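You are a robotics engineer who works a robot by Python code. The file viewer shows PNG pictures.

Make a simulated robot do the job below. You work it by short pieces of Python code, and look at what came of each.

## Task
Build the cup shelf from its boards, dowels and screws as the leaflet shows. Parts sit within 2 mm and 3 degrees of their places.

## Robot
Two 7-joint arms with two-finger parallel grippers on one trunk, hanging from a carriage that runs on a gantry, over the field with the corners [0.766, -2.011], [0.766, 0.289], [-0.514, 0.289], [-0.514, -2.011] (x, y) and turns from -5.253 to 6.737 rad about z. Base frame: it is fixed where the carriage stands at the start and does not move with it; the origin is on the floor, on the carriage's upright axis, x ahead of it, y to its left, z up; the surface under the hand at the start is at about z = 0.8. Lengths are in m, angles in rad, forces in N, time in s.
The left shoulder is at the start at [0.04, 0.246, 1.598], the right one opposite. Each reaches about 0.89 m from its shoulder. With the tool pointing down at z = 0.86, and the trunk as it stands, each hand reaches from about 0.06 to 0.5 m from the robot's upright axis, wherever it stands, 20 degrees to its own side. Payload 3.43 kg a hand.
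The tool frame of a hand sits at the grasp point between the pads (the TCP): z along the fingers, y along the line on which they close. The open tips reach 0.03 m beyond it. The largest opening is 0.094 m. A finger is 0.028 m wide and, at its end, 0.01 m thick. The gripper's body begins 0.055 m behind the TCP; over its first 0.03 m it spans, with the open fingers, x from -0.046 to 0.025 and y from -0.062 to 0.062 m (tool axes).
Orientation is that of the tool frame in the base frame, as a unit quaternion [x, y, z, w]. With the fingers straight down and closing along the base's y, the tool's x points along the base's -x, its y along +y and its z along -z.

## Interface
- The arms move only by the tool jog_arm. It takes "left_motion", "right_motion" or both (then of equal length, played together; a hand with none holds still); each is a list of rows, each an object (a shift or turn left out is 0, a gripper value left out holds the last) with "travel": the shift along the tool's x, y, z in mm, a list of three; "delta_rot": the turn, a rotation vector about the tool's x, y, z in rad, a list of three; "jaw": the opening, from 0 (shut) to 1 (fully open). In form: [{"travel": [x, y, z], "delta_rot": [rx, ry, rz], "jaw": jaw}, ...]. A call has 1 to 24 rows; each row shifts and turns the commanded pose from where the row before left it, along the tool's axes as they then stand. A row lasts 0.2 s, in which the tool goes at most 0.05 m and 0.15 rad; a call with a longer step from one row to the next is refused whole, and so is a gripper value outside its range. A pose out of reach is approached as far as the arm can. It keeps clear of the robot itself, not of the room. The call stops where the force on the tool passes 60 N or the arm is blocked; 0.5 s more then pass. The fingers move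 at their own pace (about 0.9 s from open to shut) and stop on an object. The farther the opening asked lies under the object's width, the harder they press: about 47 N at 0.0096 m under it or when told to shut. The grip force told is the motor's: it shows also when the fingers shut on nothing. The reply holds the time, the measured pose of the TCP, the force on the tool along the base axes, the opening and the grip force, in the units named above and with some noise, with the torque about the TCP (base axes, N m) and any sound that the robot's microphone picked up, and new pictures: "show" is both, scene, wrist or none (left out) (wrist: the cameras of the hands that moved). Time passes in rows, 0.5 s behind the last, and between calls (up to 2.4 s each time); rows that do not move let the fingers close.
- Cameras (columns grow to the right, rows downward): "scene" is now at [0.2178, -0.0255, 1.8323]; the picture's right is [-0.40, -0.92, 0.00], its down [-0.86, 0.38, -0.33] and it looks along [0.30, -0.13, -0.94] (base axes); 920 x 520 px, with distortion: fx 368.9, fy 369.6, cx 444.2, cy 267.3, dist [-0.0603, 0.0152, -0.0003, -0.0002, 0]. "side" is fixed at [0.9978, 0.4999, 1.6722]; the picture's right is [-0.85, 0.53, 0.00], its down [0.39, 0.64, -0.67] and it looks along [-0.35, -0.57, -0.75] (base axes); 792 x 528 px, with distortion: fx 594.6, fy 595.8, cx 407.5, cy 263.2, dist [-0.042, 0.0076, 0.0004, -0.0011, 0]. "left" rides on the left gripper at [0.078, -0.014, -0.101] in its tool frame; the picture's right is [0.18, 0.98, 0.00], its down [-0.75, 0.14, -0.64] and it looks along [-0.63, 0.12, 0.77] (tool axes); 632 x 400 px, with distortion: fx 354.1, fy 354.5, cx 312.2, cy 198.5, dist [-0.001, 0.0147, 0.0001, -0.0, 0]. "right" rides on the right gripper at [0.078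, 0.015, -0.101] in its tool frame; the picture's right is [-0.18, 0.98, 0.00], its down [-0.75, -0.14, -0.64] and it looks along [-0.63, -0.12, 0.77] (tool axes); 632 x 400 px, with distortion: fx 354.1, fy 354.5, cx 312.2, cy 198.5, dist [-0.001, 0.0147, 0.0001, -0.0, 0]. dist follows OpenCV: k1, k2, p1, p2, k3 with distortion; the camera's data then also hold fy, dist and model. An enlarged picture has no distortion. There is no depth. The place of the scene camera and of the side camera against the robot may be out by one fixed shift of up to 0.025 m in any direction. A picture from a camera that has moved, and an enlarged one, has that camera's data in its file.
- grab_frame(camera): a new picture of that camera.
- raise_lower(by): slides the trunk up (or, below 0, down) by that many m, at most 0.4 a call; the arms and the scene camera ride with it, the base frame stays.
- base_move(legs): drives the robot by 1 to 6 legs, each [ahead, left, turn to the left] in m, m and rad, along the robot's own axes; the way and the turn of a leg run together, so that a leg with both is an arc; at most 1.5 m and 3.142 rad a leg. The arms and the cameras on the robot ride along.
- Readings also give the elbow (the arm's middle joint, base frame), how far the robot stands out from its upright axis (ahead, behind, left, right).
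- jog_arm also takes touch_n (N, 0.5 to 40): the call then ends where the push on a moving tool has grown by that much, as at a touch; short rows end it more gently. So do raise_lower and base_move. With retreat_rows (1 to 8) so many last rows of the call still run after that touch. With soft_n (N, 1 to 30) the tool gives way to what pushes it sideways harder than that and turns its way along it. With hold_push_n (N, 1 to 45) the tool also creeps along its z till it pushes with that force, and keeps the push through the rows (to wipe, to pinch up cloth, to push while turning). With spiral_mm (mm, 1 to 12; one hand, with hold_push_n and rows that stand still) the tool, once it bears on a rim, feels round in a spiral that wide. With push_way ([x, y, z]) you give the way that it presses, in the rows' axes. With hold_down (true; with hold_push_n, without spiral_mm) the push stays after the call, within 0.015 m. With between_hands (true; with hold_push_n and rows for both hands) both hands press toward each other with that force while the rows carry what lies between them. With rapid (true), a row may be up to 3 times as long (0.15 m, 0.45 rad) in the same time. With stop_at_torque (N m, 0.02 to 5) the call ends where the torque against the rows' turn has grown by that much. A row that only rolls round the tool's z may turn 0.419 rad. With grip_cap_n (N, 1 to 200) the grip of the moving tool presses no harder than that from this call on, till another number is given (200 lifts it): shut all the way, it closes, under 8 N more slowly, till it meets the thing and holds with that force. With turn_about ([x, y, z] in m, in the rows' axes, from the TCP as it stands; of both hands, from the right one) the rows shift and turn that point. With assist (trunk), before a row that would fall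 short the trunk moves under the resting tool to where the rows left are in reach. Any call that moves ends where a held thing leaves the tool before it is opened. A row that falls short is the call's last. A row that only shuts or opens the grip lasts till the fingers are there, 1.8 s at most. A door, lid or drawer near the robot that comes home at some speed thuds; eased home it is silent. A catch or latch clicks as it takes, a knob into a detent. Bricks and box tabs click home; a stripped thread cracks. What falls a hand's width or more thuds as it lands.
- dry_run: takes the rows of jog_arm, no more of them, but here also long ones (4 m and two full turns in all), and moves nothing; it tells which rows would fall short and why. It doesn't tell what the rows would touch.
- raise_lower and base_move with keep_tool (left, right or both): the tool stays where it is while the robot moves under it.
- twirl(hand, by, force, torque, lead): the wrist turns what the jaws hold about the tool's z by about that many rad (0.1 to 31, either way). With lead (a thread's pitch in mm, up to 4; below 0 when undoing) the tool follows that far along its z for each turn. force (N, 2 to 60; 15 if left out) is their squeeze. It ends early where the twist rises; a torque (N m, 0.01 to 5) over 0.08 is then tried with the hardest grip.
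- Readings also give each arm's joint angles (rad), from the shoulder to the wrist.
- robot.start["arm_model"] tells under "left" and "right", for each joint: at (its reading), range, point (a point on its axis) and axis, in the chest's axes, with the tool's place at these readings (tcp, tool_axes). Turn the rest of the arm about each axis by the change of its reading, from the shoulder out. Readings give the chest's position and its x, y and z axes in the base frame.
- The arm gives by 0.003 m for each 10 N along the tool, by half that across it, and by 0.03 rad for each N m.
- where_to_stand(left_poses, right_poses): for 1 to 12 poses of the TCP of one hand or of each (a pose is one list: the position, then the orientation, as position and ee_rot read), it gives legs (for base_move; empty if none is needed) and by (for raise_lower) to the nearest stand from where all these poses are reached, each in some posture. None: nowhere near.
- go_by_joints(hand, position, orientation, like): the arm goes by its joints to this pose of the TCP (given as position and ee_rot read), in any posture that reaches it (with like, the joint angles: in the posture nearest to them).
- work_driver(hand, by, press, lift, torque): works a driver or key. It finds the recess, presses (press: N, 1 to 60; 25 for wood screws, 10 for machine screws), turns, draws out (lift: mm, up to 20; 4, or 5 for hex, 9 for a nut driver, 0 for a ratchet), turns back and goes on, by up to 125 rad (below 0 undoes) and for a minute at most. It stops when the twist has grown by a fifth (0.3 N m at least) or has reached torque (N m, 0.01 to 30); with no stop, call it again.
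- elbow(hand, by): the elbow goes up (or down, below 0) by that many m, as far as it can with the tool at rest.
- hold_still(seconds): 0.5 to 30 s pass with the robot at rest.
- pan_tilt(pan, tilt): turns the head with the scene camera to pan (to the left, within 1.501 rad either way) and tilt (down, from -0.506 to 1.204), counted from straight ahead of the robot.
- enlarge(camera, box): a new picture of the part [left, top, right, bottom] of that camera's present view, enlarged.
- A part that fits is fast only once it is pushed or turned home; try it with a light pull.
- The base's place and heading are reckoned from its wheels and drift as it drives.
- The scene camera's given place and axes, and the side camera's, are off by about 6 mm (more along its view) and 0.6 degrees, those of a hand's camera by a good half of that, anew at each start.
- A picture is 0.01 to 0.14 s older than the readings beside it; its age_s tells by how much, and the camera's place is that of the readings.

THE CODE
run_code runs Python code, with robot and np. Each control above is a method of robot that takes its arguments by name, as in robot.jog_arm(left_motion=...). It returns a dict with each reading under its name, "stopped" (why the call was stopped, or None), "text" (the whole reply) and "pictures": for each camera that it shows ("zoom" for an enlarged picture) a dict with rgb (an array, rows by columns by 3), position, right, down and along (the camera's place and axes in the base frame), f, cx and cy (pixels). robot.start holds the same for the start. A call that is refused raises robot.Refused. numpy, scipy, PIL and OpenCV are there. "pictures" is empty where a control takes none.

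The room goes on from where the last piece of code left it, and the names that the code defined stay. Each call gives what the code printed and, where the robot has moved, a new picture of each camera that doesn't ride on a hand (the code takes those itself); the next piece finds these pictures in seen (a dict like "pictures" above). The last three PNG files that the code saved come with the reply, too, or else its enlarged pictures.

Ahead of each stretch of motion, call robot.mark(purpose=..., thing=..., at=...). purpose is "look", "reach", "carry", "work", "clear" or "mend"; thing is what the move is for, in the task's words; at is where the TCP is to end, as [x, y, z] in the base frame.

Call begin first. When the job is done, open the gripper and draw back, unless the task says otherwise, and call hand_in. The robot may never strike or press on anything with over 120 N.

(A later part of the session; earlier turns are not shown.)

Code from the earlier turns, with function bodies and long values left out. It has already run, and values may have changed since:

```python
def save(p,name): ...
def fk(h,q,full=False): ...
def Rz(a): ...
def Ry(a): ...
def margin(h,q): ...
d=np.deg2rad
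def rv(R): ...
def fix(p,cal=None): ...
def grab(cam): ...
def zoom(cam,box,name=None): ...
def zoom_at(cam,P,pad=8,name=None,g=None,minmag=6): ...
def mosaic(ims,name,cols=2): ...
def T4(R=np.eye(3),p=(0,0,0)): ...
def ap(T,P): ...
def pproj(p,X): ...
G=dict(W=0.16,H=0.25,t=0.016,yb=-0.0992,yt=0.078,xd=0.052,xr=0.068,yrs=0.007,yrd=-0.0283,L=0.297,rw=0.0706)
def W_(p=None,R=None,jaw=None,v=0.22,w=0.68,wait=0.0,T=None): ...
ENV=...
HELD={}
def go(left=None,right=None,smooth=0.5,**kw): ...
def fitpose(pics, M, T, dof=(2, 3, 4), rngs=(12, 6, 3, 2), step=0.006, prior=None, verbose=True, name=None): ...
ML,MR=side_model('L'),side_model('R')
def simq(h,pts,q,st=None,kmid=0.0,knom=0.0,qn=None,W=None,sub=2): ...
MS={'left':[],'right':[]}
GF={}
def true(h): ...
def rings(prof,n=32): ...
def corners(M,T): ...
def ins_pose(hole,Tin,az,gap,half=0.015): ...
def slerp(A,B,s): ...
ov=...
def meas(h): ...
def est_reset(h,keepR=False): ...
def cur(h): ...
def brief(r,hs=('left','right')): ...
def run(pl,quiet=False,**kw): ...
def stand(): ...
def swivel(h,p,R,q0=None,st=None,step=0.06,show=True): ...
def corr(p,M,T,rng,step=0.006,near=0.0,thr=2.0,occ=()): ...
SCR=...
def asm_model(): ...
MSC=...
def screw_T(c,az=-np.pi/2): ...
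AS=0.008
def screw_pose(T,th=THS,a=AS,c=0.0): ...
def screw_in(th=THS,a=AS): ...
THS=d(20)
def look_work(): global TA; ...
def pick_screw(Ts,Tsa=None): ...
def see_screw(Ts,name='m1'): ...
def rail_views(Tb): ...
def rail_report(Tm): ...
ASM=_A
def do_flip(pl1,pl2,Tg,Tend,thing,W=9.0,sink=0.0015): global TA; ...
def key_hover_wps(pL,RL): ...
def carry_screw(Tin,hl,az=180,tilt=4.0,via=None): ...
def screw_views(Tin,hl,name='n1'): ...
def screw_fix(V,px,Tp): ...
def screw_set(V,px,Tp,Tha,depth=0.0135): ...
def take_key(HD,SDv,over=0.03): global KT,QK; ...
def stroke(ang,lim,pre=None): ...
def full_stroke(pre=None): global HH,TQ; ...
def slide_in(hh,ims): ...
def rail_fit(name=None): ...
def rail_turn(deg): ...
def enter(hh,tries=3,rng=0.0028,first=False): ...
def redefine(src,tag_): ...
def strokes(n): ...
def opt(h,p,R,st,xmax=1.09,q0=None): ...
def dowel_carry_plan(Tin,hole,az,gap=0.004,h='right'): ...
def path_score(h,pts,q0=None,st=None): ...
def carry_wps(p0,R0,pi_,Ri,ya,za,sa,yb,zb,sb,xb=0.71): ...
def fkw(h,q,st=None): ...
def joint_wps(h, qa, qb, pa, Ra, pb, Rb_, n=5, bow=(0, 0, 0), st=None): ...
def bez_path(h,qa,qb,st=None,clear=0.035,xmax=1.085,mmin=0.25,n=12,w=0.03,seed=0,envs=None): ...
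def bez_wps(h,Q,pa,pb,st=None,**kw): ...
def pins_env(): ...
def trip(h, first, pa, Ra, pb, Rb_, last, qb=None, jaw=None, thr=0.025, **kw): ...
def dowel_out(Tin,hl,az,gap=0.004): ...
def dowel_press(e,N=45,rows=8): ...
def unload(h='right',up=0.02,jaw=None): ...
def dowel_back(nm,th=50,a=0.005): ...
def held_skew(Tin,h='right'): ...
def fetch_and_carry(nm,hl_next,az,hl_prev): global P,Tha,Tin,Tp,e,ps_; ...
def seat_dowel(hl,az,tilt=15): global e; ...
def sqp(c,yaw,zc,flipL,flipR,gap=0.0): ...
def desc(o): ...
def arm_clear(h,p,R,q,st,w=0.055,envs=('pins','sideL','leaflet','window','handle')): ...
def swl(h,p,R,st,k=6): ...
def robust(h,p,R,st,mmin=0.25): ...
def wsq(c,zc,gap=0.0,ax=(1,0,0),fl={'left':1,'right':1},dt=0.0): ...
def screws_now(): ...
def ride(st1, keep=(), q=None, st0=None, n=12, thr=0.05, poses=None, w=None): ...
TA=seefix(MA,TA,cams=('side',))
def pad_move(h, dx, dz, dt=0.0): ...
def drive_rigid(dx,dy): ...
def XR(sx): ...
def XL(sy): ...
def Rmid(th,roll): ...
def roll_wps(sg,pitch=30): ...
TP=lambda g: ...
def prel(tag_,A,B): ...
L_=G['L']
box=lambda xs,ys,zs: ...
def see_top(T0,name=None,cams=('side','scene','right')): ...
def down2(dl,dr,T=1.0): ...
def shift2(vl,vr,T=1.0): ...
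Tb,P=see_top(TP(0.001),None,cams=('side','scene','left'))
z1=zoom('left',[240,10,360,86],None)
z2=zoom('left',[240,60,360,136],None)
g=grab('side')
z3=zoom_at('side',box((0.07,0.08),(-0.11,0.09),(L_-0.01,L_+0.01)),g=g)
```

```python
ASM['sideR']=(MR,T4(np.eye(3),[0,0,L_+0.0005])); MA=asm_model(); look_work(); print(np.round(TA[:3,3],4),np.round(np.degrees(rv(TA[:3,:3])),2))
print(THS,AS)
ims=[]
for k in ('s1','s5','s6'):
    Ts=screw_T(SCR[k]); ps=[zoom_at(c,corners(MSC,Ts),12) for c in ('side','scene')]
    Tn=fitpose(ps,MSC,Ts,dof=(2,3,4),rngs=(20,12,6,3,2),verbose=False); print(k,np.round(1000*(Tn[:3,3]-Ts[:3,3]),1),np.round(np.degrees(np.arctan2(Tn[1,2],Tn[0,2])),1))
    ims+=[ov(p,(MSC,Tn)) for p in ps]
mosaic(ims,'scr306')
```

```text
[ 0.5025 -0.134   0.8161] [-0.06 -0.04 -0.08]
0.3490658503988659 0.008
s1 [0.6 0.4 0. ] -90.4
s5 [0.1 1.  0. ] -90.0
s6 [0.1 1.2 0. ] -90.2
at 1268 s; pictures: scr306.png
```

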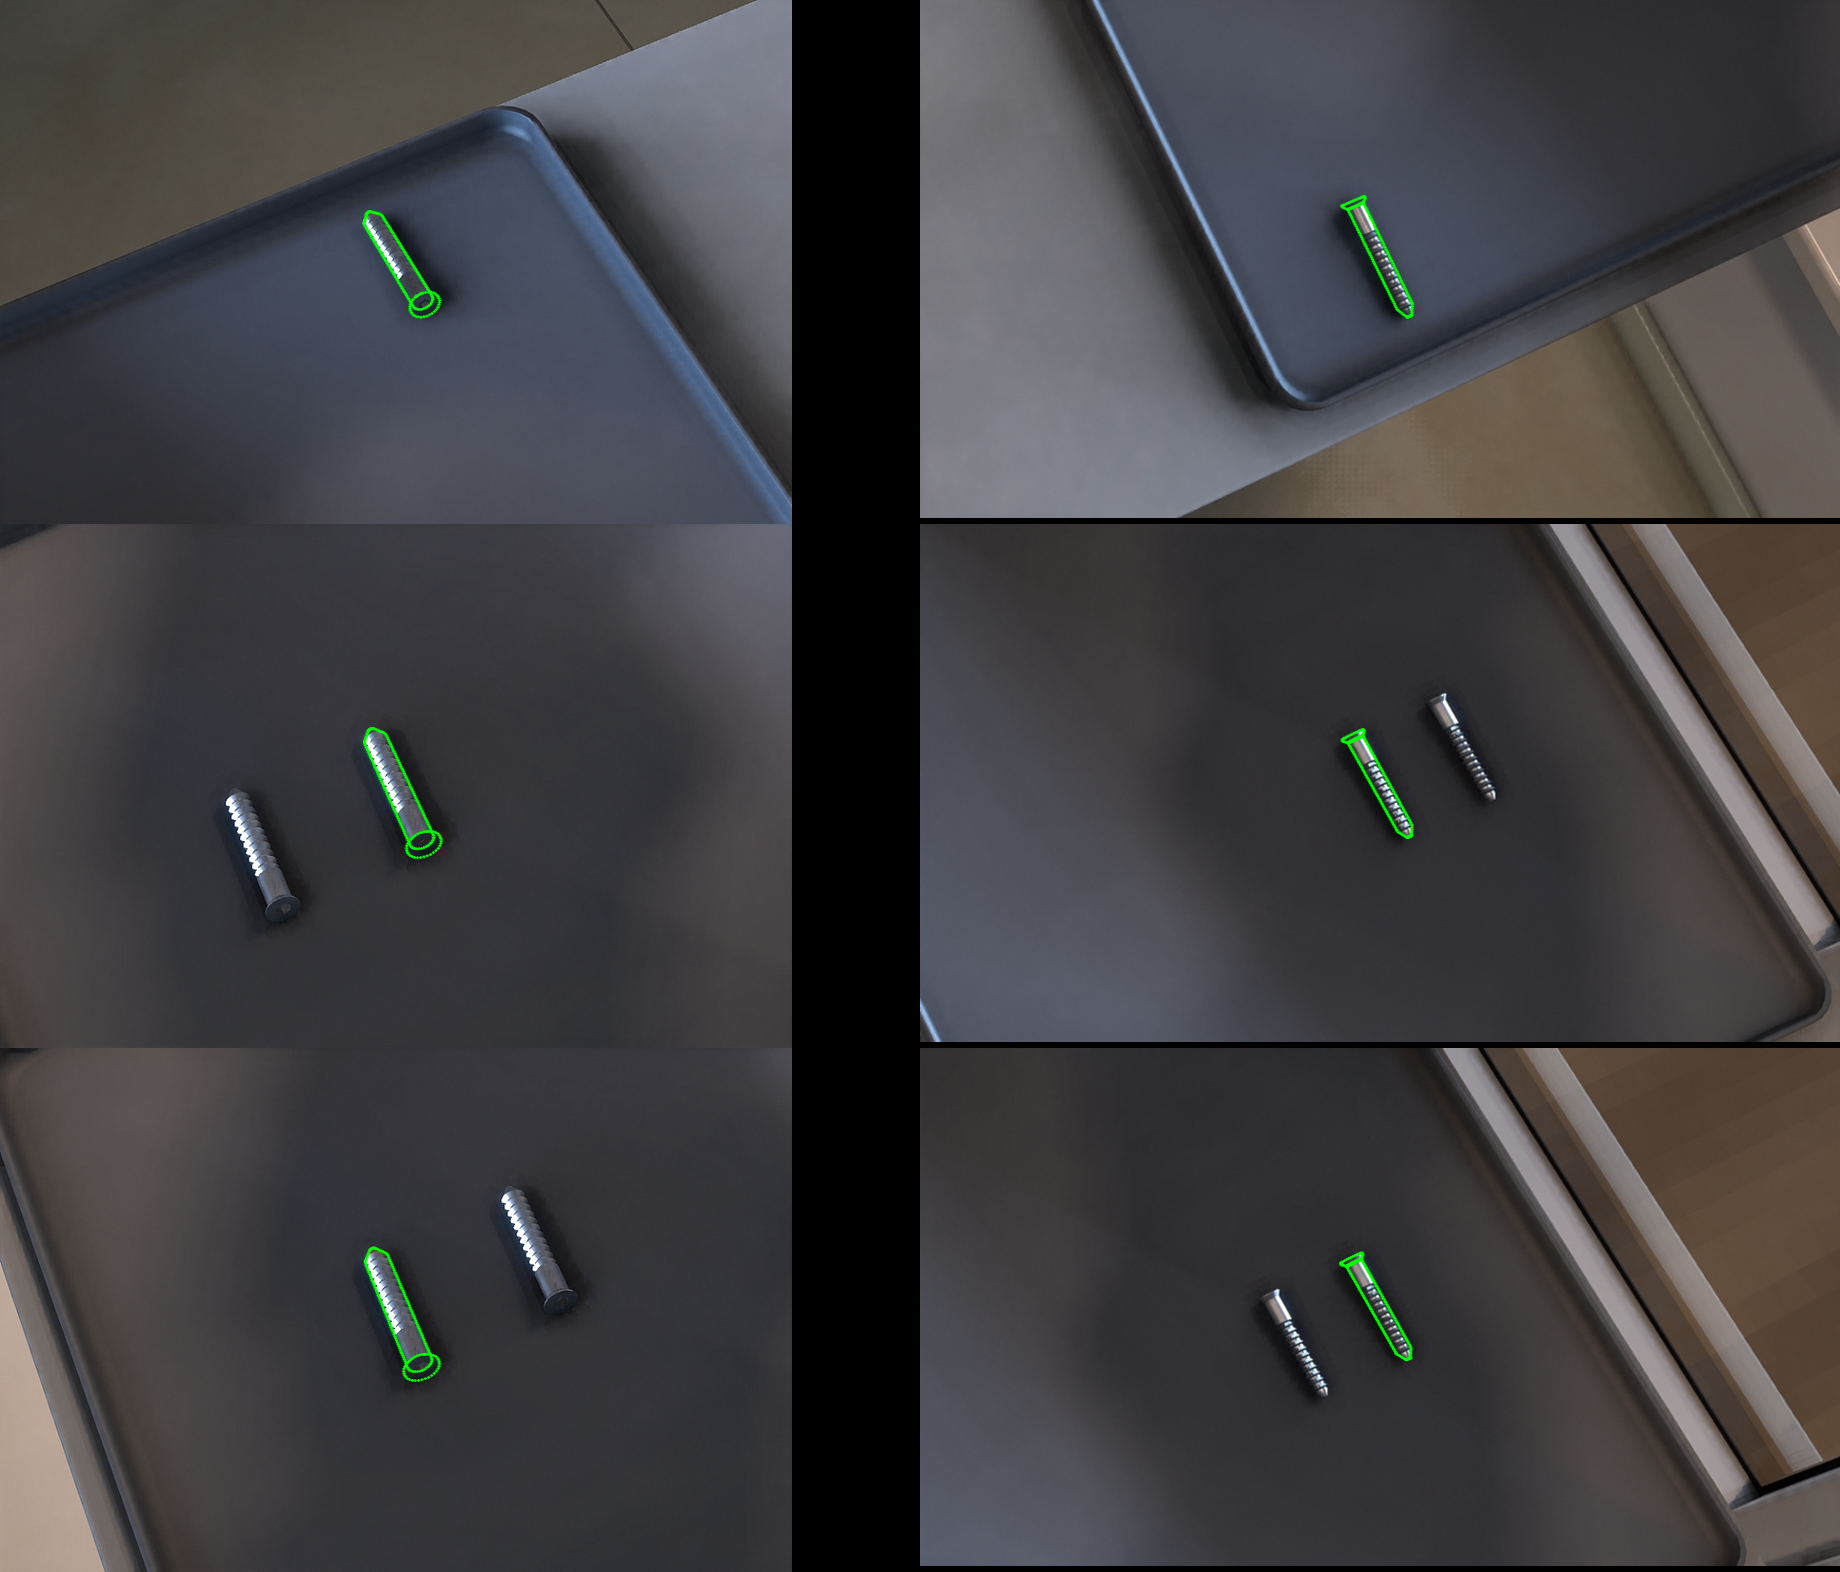

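```python
ZS=L_+0.0005+0.016
HT=[np.array([0,G['yt'],ZS]),np.array([0,G['yb'],ZS]),np.array([G['xr'],G['yrs'],ZS])]
Tin0=screw_in(THS,0.008); Tn0=T4(Ry(-d(4))@Tin0[:3,:3],Tin0[:3,3]+[0.001,-0.0006,0.0005])
for k in ('s1','s5','s6'):
    ph,Rh=screw_pose(screw_T(SCR[k]),c=0.007); o=opt('right',ph,Rh,stand()); print(k,np.round(ph,3),np.round(o[0],2),np.round(o[1],2),np.round(o[2],2) if o[2] is not None else None)
for hl in HT:
    for az in (150,165,180,200):
        pi_,Ri=ins_pose(ap(TA,hl),Tn0,d(az),0.005,0.025); o=opt('right',pi_,Ri,stand()); print(np.round(hl,3),az,np.round(pi_,3),np.round(o[0],2),np.round(o[1],2),np.round(o[2],2) if o[2] is not None else None)
```

```text
s1 [ 0.848 -0.306  0.844] 0.51 [ 0.92  0.73 -2.03  1.47 -0.96 -0.11  2.31] [ 1.   -0.28  1.31]
s5 [ 1.016 -0.186  0.844] 0.47 [ 0.25  0.34  0.34  0.79 -0.91 -1.54  0.43] [ 0.92 -0.38  1.19]
s6 [ 1.058 -0.186  0.844] 0.57 [ 0.4   0.23  0.34  0.63  0.89 -1.43 -1.29] [ 0.88 -0.33  1.2 ]
[0.    0.078 0.314] 150 [ 0.526 -0.07   1.178] 0.51 [ 0.13  0.24 -0.37  2.   -0.95 -0.57  0.61] [ 0.86 -0.41  1.16]
[0.    0.078 0.314] 165 [ 0.529 -0.063  1.178] 0.63 [ 0.54  0.6  -0.82  1.88 -0.79 -0.14  0.81] [ 0.97 -0.32  1.25]
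[0.    0.078 0.314] 180 [ 0.53  -0.056  1.178] 0.79 [ 0.97  0.68 -1.29  1.72 -0.65  0.26  0.86] [ 0.98 -0.25  1.33]
[0.    0.078 0.314] 200 [ 0.528 -0.047  1.178] 0.86 [ 1.32  0.53 -1.7   1.45 -0.59  0.73  0.77] [ 0.94 -0.19  1.4 ]
[ 0.    -0.099  0.314] 150 [ 0.526 -0.247  1.178] 0.1 [-0.57 -0.22 -0.08  2.42 -1.25 -0.77  0.2 ] [ 0.72 -0.64  1.19]
[ 0.    -0.099  0.314] 165 [ 0.528 -0.24   1.178] 0.17 [-0.23  0.22 -0.23  2.34 -1.27 -0.52  0.58] [ 0.86 -0.53  1.16]
[ 0.    -0.099  0.314] 180 [ 0.53  -0.233  1.178] 0.28 [ 0.14  0.57 -0.55  2.23 -1.11 -0.2   0.7 ] [ 0.96 -0.42  1.2 ]
[ 0.    -0.099  0.314] 200 [ 0.528 -0.224  1.178] 0.47 [ 0.67  0.7  -1.05  2.04 -0.99  0.21  0.68] [ 0.99 -0.3   1.28]
[0.068 0.007 0.314] 150 [ 0.594 -0.141  1.178] 0.27 [-0.14  0.25 -0.09  2.24 -1.16 -0.51  0.62] [ 0.87 -0.5   1.16]
[0.068 0.007 0.314] 165 [ 0.597 -0.134  1.178] 0.39 [ 0.15  0.65 -0.4   2.13 -1.   -0.15  0.74] [ 0.99 -0.42  1.22]
[0.068 0.007 0.314] 180 [ 0.598 -0.127  1.178] 0.53 [ 0.56  0.84 -0.85  1.98 -0.87  0.19  0.74] [ 1.03 -0.34  1.29]
[0.068 0.007 0.314] 200 [ 0.596 -0.118  1.178] 0.75 [ 1.19  0.81 -1.56  1.76 -0.71  0.63  0.68] [ 1.02 -0.25  1.39]
at 1268 s; pictures: none, as the robot has not moved
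```

```python
SCR['s1']=(0.8485,-0.3227); SCR['s5']=(1.0164,-0.202); SCR['s6']=(1.0584,-0.202)
HELD.pop('left',None)
def to_screw(k,first,pa,Ra,jaw=0.28,qb=None):
    Ts=screw_T(SCR[k]); ph,Rh=screw_pose(Ts,c=0.007); ENV.pop(k,None)
    pl,ok=trip('right',first,pa,Ra,ph+[-0.004,0,0.03],Rh,[W_(ph+[0,0,0.012],Rh,v=0.12),W_(ph,v=0.05)],jaw=jaw,qb=qb)
    return pl,ok,Ts,ph
pm=meas('right')[0]; Rc=cur('right')[1]; pa=pm+[0.012,0,0.025]
pl,ok,Ts,ph=to_screw('s1',[W_(pm+[0,0,0.004],v=0.06),W_(pa,v=0.15)],pa,Rc)
print(ok); print(np.round([p for p,R,j in pl['right']][::3],3))
```

```text
path cost 0.84 [ 0.28  0.58 -0.55  0.33  0.02  0.01  0.04]
right 23 rows, margin 0.15 (j5@9), short 0.000, q [ 0.74  0.77 -1.73  1.44 -1.1  -0.22  2.2 ] elbow [ 1.01 -0.31  1.29]
  near: ['right fing-sideR -6mm@1', 'right fing-rail -1mm@0', 'right fing-trayR 7mm@22', 'right fing-table 11mm@22']
dry: every row is in reach
True
[[ 0.572 -0.163  1.145]
 [ 0.591 -0.16   1.179]
 [ 0.683 -0.172  1.125]
 [ 0.761 -0.204  1.074]
 [ 0.82  -0.246  1.026]
 [ 0.861 -0.285  0.975]
 [ 0.865 -0.304  0.909]
 [ 0.848 -0.306  0.847]]
at 1268 s; pictures: scene, side
```

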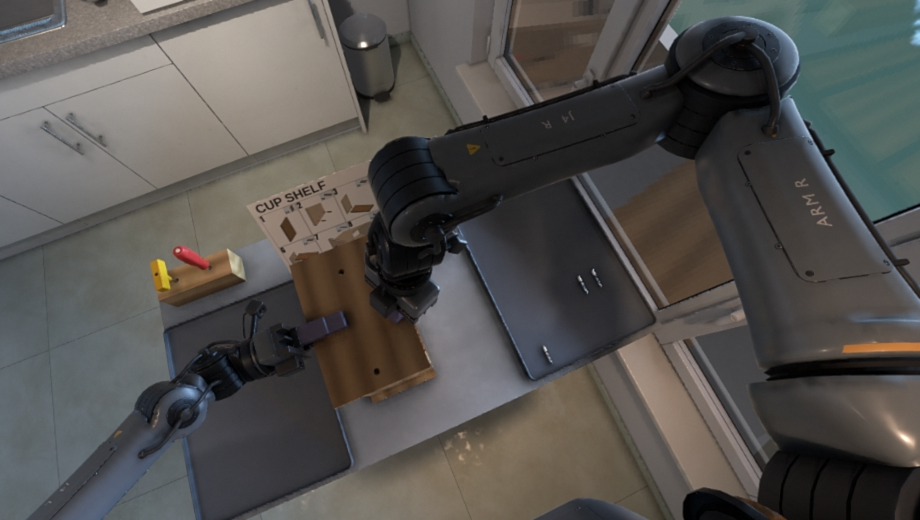

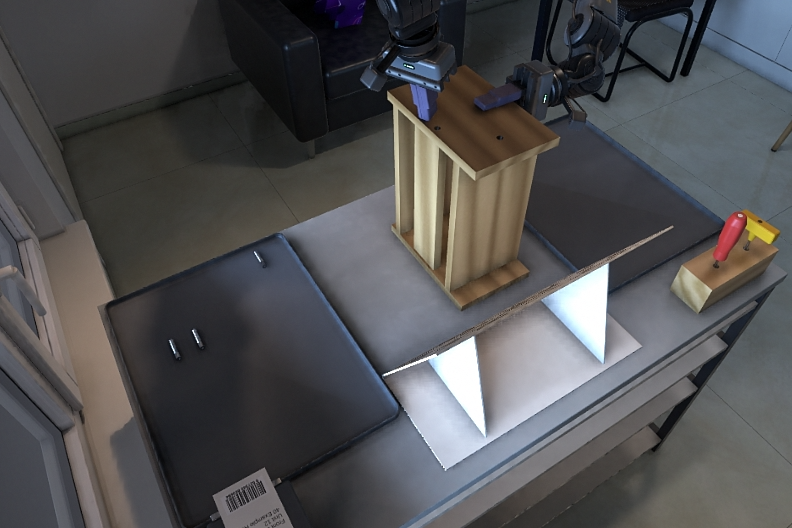

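```python
robot.mark(purpose='clear',thing='right side',at=[float(v) for v in pa])
pml=meas('left')[0]
r=go(left=[W_(pml+[0,0,-0.0005],v=0.05)],right=[W_(pm+[0,0,0.004],v=0.06),W_(pa,v=0.15)],smooth=0.2)
for h in MS: est_reset(h)
pa,Ra=cur('right')
pl,ok,Ts,ph=to_screw('s1',[],pa,Ra)
if ok:
    robot.mark(purpose='reach',thing='screw',at=[float(v) for v in ph]); r=run(pl); brief(r,['left']); Tsa=see_screw(Ts); print(np.round(1000*(Tsa[:3,3]-Ts[:3,3]),1))
```

```text
left p [ 0.4522 -0.1367  1.1209] F [-0.8, 2.3, -5.2] T [0.09, 0.18, -0.05] w 0.0204 gf 47 q [ 0.63  0.96 -1.36  1.71 -0.17  0.83 -0.9 ] | off mm [-0.5 -0.3  0.3] mrad [ 2.  4. -4.]
right p [ 0.5823 -0.1604  1.1875] F [-1.0, 0.9, 0.1] T [0.02, 0.03, 0.0] w 0.0000 gf 35 q [ 1.56  0.48 -1.68  2.04 -1.24  0.05  1.11] | off mm [-0.2 -1.   0.2] mrad [5. 1. 1.]
   ['time: 1269.6'] chest z 1.485
   path cost 0.83 [ 0.9  -0.16 -0.19  0.53  0.02  0.3   0.03]
right 21 rows, margin 0.11 (j5@4), short 0.000, q [ 0.75  0.77 -1.75  1.44 -1.09 -0.21  2.21] elbow [ 1.01 -0.31  1.29]
  near: ['right fing-trayR 7mm@20', 'right fing-table 11mm@20']
dry: every row is in reach
right p [ 0.851  -0.3071  0.8442] F [0.8, -0.7, -0.8] T [0.01, -0.01, 0.0] w 0.0261 gf 0 q [ 0.92  0.74 -2.02  1.48 -0.97 -0.11  2.31] | off mm [ 2.5 -1.4  0. ] mrad [-6.  3.  3.]
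   ['time: 1274.7'] chest z 1.4828
left p [ 0.4522 -0.1368  1.1209] F [-1.1, 1.2, -0.1] T [0.1, 0.49, -0.52] w 0.0204 gf 47 q [ 0.64  0.97 -1.38  1.72 -0.16  0.82 -0.89] | off mm [-0.2  0.4 -1.7] mrad [-1.  1.  1.]
   ['time: 1274.7'] chest z 1.4828
[1.2 0.2 0. ]
at 1275 s; pictures: scene, side, m1.png
```

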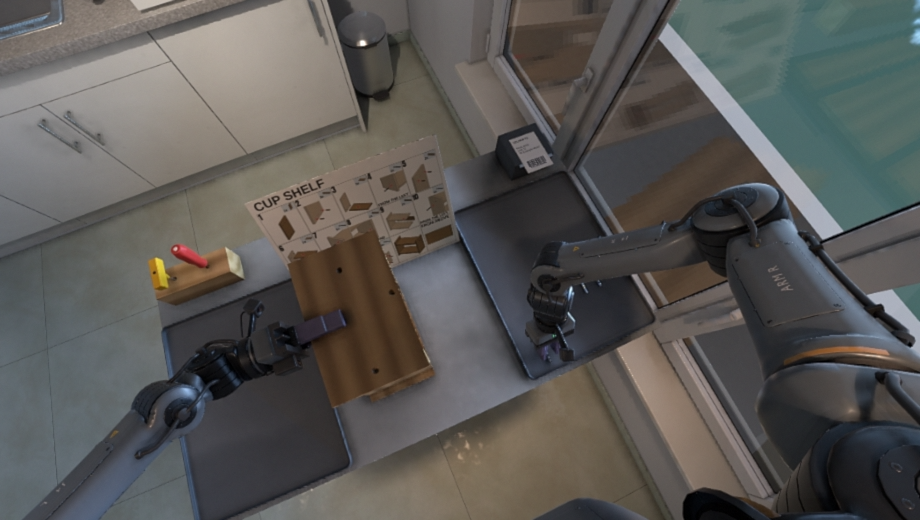

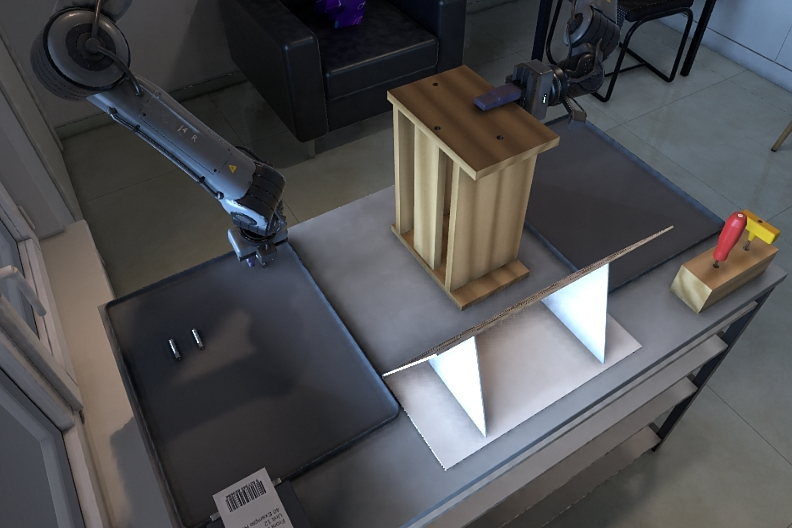

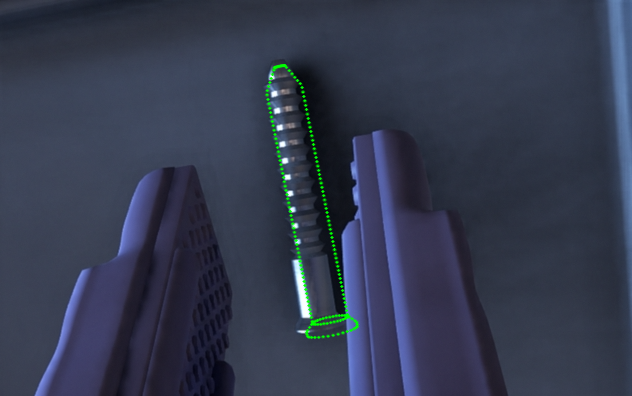

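```python
def see_screw(Ts,name='m1'):
    p=zoom_at('right',corners(MSC,Ts),25,g=GF['right']); Tsa=fitpose([p],MSC,Ts,dof=(3,4),rngs=(10,6,4,2),verbose=False); mosaic([ov(p,(MSC,Ts)),ov(p,(MSC,Tsa))],name,2); return Tsa
Tsa=see_screw(Ts,'m307'); print(np.round(1000*(Tsa[:3,3]-Ts[:3,3]),1), np.round(true('right')[0],4), np.round(screw_pose(Tsa)[0],4))
```

```text
[ 0.5 -1.   0. ] [ 0.852  -0.3078  0.8442] [ 0.849  -0.3067  0.8371]
at 1275 s; pictures: m307.png
```

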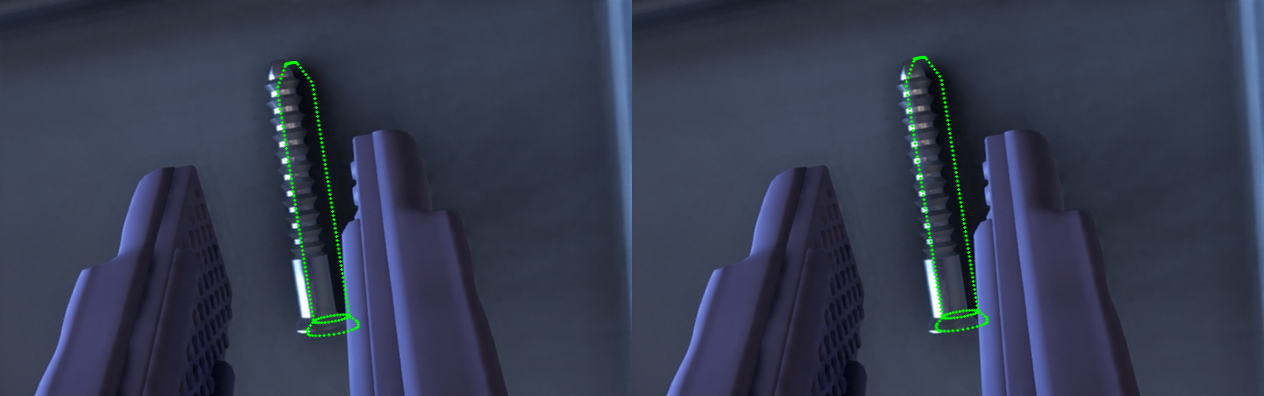

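```python
Ts2=Ts.copy(); Ts2[:3,3]+=[0.0024,-0.0006,0]
def see_screw(Ts,name='m1'):
    p=zoom_at('right',corners(MSC,Ts),25,g=GF['right']); Tsa=fitpose([p],MSC,Ts,dof=(3,4),rngs=(6,4,2),verbose=False); mosaic([ov(p,(MSC,Ts)),ov(p,(MSC,Tsa))],name,2); return Tsa
Tsa=see_screw(Ts2,'m308'); print(np.round(1000*(Tsa[:3,3]-Ts[:3,3]),1))
if np.linalg.norm(Tsa[:3,3]-Ts2[:3,3])<0.0012: Tin=pick_screw(Ts2,Tsa); print(Tin is not None)
```

```text
[ 2.3 -1.   0. ]
right p [ 0.848  -0.3055  0.837 ] F [0.6, -0.5, 0.1] T [-0.01, 0.02, 0.01] w 0.0261 gf 0 q [ 0.9   0.73 -2.02  1.46 -0.96 -0.11  2.31] | off mm [-1.2  0.4  3.9] mrad [ 3. -1.  4.]
   ['time: 1276.7', "stopped in row 7 (right hand): the force on the tool changed by as much as was asked; the commanded pose now lies on the row's line, as far along as the tool got"] chest z 1.4829
a 7.5 mm, lateral -1.8 mm, corner z 0.8038
right p [ 0.8479 -0.3058  0.8376] F [0.9, -0.5, 1.0] T [-0.02, -0.01, 0.0] w 0.0054 gf 28 q [ 0.9   0.73 -2.01  1.46 -0.96 -0.11  2.31] | off mm [-0.2 -0.3  0.6] mrad [ 1. -1. -3.]
   ['time: 1278.7'] chest z 1.4828
True
at 1279 s; pictures: scene, side, m308.png, m1.png
```

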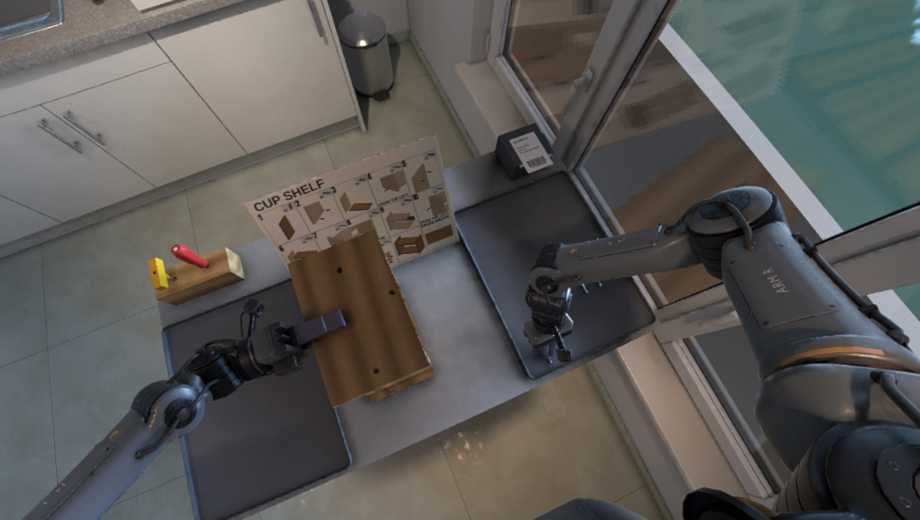

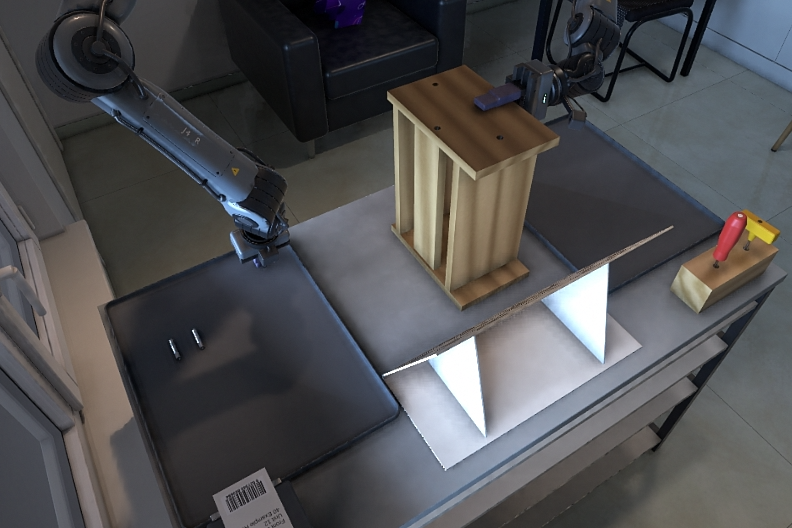

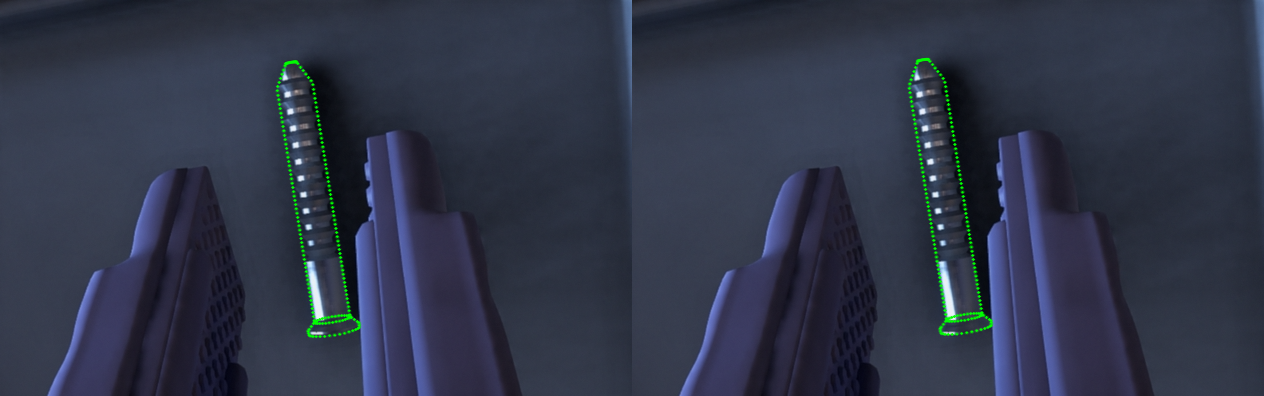

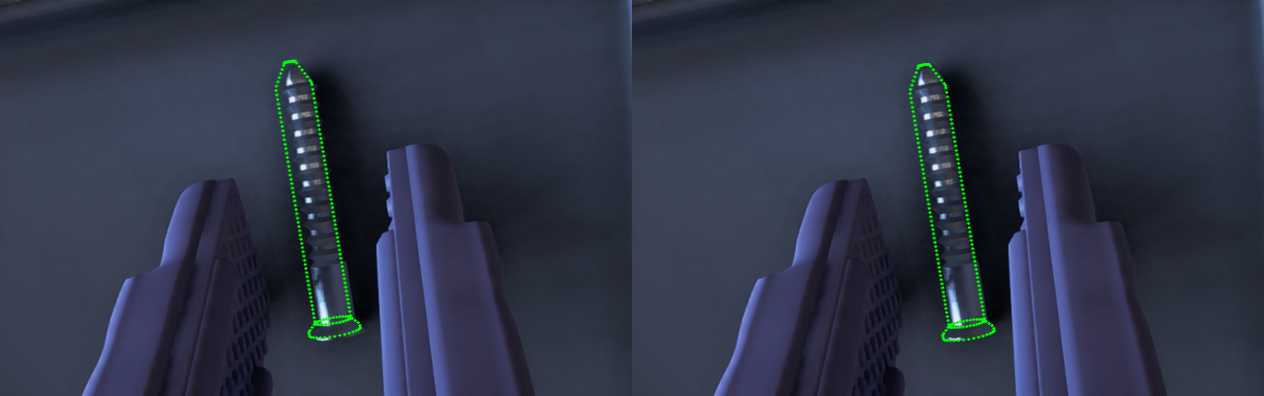

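```python
def carry_screw2(Tin,hl,az=180,tilt=4.0,qb=None):
    Tn=T4(Ry(-d(tilt))@Tin[:3,:3],Tin[:3,3]+[0.001,-0.0006,0.0005]); hole=ap(TA,hl); u=np.array([np.cos(d(az)),np.sin(d(az)),0])
    HELD['right']=ap(Tn,rings([(0.005,-0.025),(0.004,0.025)],8)); pi_,Ri=ins_pose(hole,Tn,d(az),0.005,0.025); p0,R0=cur('right'); pa=p0+[0,0,0.03]
    pl,ok=trip('right',[W_(pa,v=0.12)],pa,R0,pi_+[0,0,0.03]-0.03*u,Ri,[W_(pi_+[0,0,0.012],Ri,v=0.12),W_(pi_,v=0.04)],qb=qb,thr=0.02)
    if not ok: return None
    robot.mark(purpose='carry',thing='screw',at=[float(v) for v in pi_]); r=run(pl); return None if r['stopped'] else Tn
hl=HT[0]; look_work(); Tin_=Tin
Tin=carry_screw2(Tin_,hl,185)
if Tin is not None: Tha,Tp,V=screw_views(Tin,hl)
```

```text
path cost 0.94 [ 0.99  0.16 -0.24  0.64 -0.17 -0.    0.38]
right 24 rows, margin 0.33 (j5@8), short 0.000, q [ 1.02  0.65 -1.31  1.66 -0.7   0.36  0.81] elbow [ 0.97 -0.24  1.34]
  near: ['right held-sideR 5mm@23', 'right fing-trayR 9mm@0', 'right held-trayR 10mm@0', 'right fing-table 13mm@0', 'right held-rimR 13mm@0', 'right held-table 14mm@0']
dry: every row is in reach
right p [ 0.5298 -0.0538  1.1791] F [0.0, -0.8, 0.5] T [-0.01, -0.07, 0.0] w 0.0054 gf 28 q [ 1.23  0.67 -1.63  1.69 -0.44  0.42  0.96] | off mm [0.7 0.5 1.1] mrad [ 3. -2.  3.]
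   ['time: 1283.9'] chest z 1.4822
hole - tip [-0.1 -0.8 -5.9]
at 1284 s; pictures: scene, side, n1.png
```

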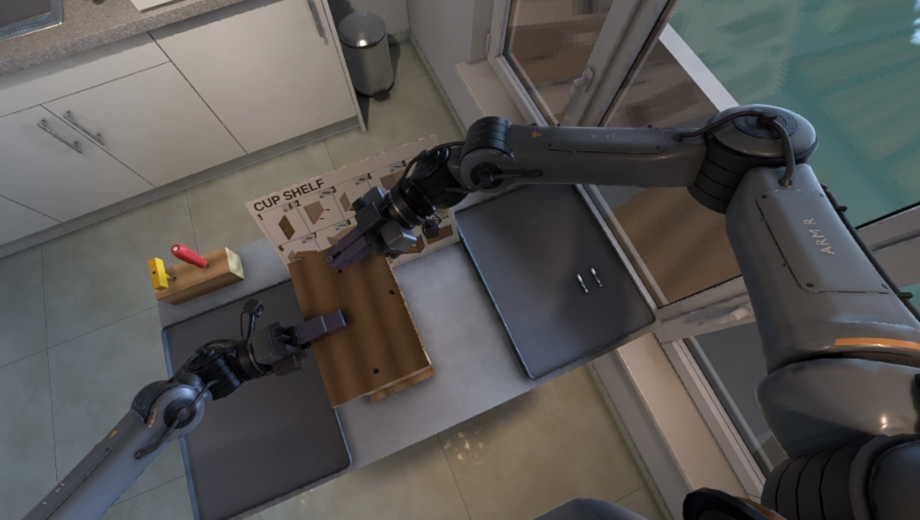

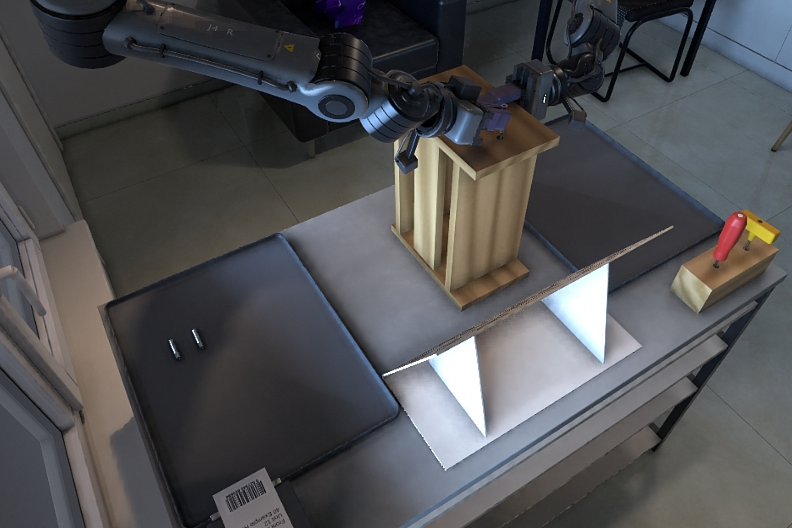

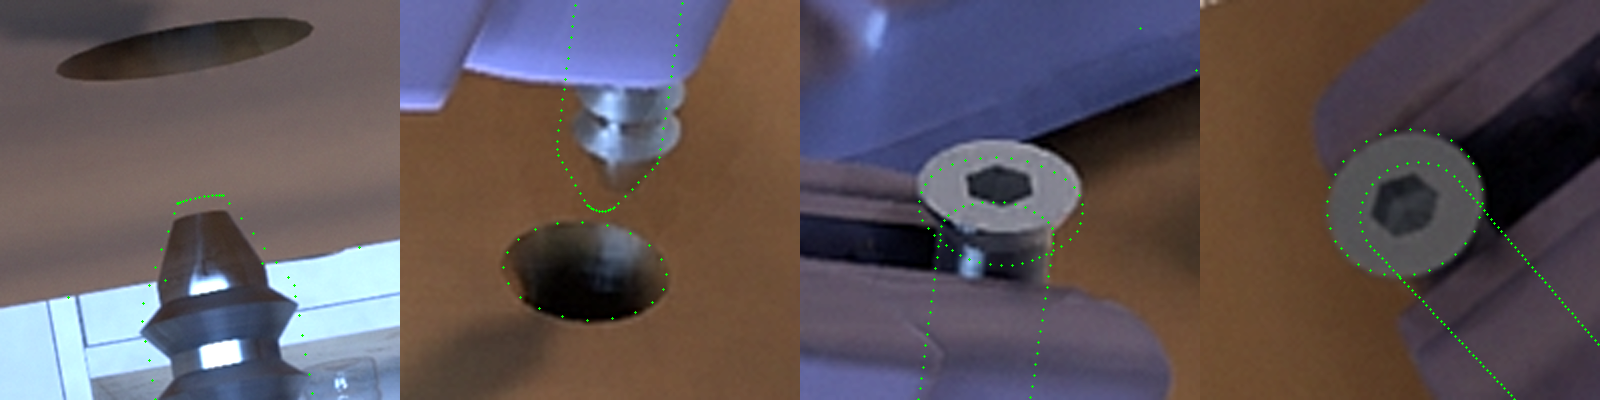

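```python
px=[(201,212),(619,187),(1000,186),(1405,204)]
Tp2,e=screw_fix(V,px,Tp)
if abs(e[0])<0.003 and abs(e[1])<0.003: ok=screw_set(V,px,Tp,Tha); print(ok)
```

```text
len 50.4 err 0.15 0.20 tilt deg [-1.5  0.8] hole - tip [ 1.3 -0.8 -6.3]
len 50.4 err 0.15 0.20 tilt deg [-1.5  0.8] hole - tip [ 1.3 -0.8 -6.3]
right p [ 0.5293 -0.0538  1.1584] F [0.6, 1.3, 0.6] T [0.01, -0.02, -0.04] w 0.0054 gf 28 q [ 1.21  0.65 -1.65  1.65 -0.46  0.42  0.94] | off mm [-0.6  0.4 -1.3] mrad [-3.  1. -0.]
   ['time: 1286.4'] chest z 1.4822
hole - tip [ 0.3 -0.1 14.8]
True
at 1286 s; pictures: scene, side, n2.png
```

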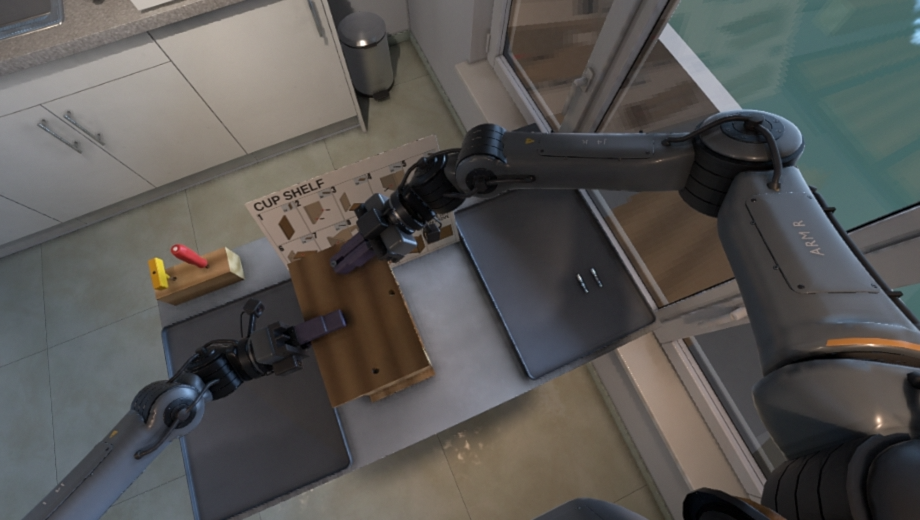

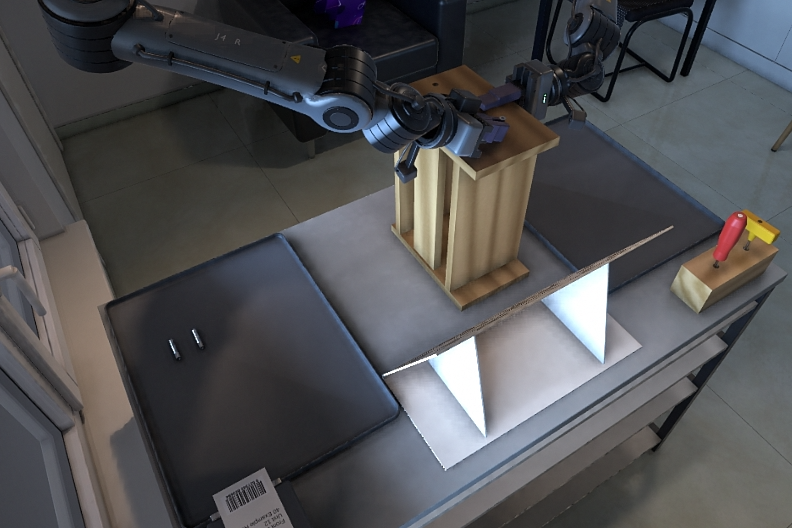

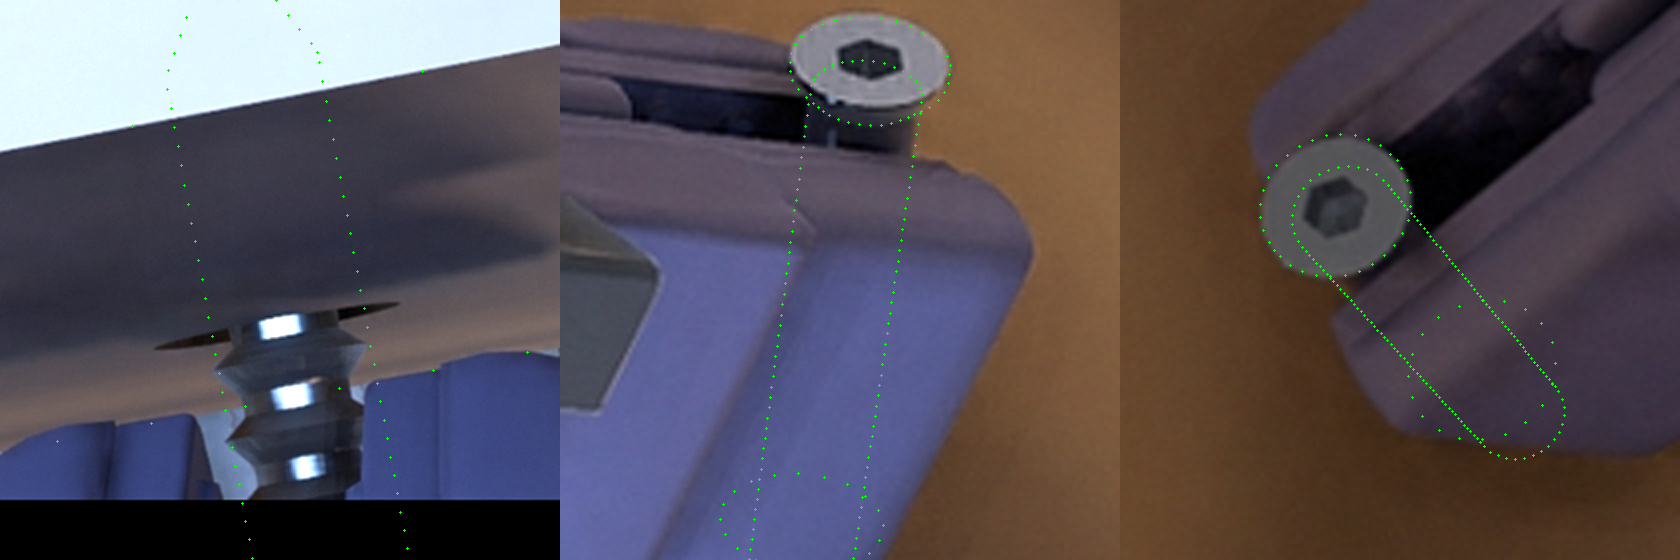

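```python
def q_near(h,q0,p,R,xmax=1.08,show=False):
    st=stand(); Rb=Rz(st[2]); c=np.array([st[0],st[1],st[3]]); pos,Rt=fk(h,np.array(q0,float),True)[:2]; p0,R0=Rb@pos+c,Rb@Rt
    pts=[(p0+(p-p0)*s,slerp(R0,R,s),None) for s in np.linspace(0.05,1,20)]; q=simq(h,pts,q0,st,kmid=0.04,knom=0.01)[-1,:7]; best=(-1,q)
    for a in swivel(h,p,R,q,st,step=0.1,show=False):
        el=fk(h,a,True)[2][3]@Rb.T+c; m=min(margin(h,a).min(),0.4)-0.05*np.linalg.norm(a-np.array(q0))
        if show: print(np.round(a,2),np.round(el,2),round(margin(h,a).min(),2))
        if el[0]<=xmax and m>best[0]: best=(m,a)
    return best[1]
q_s1=[0.9,0.73,-2.02,1.46,-0.96,-0.11,2.31]
ph,Rh=screw_pose(screw_T(SCR['s5']),c=0.007); qb=q_near('right',q_s1,ph+[0,0,0.03],Rh); print(np.round(qb,2),margin('right',qb).min())
def stand_env(i,h=0.034): ENV['scr%d'%i]=(T4(np.eye(3),ap(TA,HT[i])),np.array([-0.005,-0.005,0]),np.array([0.005,0.005,h]))
HELD.pop('right',None); p0,R0=cur('right'); pa=p0-0.05*R0[:,2]+[0,0,0.004]
first=[W_(jaw=0.28,wait=0.5),W_(pa,v=0.15)]
pl,ok,Ts,ph=to_screw('s5',first,pa,R0,qb=qb); print(ok)
```

```text
[ 1.07  0.73 -2.1   0.94 -1.06  0.29  1.86] 0.4058641223137138
   path cost 0.97 [ 0.42  0.67 -0.13  0.28  0.02  0.08 -0.12]
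right 25 rows, margin 0.22 (j5@21), short 0.000, q [ 0.83  0.63 -1.65  0.59 -1.22  0.07  1.56] elbow [ 0.97 -0.27  1.28]
  near: ['right fing-sideR 3mm@0', 'right fing-trayR 7mm@24', 'right fing-table 11mm@24', 'right fing-s6 14mm@24', 'right fing-shB 20mm@0']
dry: every row is in reach
True
at 1286 s; pictures: scene, side
```

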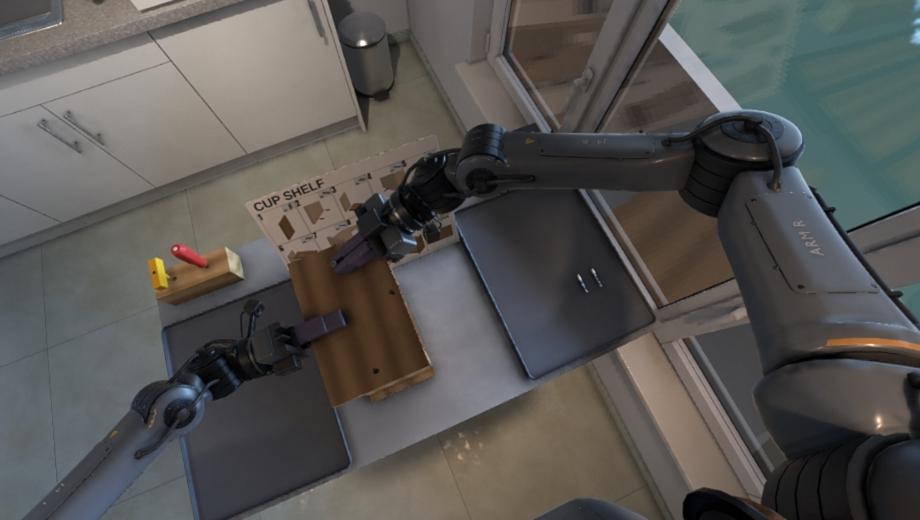

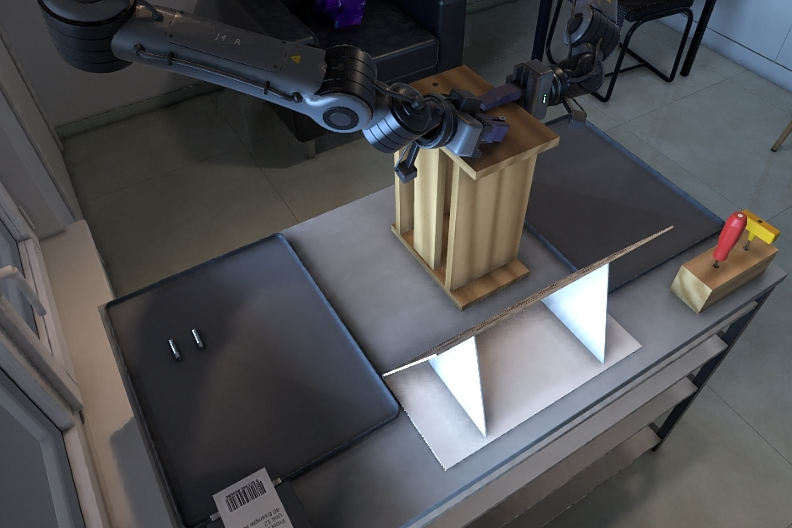

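```python
robot.mark(purpose='reach',thing='screw',at=[float(v) for v in ph]); r=run(pl); stand_env(0)
def see_screw0(Ts,name):
    # start from the place that the hand's own offset suggests
    p=zoom_at('right',corners(MSC,Ts),25,g=GF['right']); best=None
    for dx in (-0.003,-0.0015,0,0.0015,0.003):
        T0=Ts.copy(); T0[0,3]+=dx; T1=fitpose([p],MSC,T0,dof=(3,4),rngs=(6,4,2),verbose=False)
        Po,uv,n=corr(fix(p),MSC,T1,3,0.006,near=0.5); e=np.abs(((pproj(fix(p),ap(T1,Po))-uv)*n).sum(1)); sc=(e<1.2).sum(); print(np.round(1000*(T1[:3,3]-Ts[:3,3]),1),sc,end='; ')
        if best is None or sc>best[0]: best=(sc,T1)
    print(); mosaic([ov(p,(MSC,Ts)),ov(p,(MSC,best[1]))],name,2); return best[1]
Tsa=see_screw0(Ts,'m309')
```

```text
right p [ 1.016  -0.1861  0.8434] F [0.5, -0.8, 0.2] T [-0.02, 0.01, 0.0] w 0.0266 gf 0 q [ 0.95  0.64 -2.03  0.73 -1.06  0.31  1.78] | off mm [-0.4 -1.1 -0.7] mrad [-1.  5.  2.]
   ['time: 1293.3'] chest z 1.4839
[-2.7 -0.3  0. ] 36; [-1.2  0.6  0. ] 62; [-0.2  0.9  0. ] 57; [1.1 0.4 0. ] 38; [3.  0.9 0. ] 60;
at 1293 s; pictures: scene, side, m309.png
```

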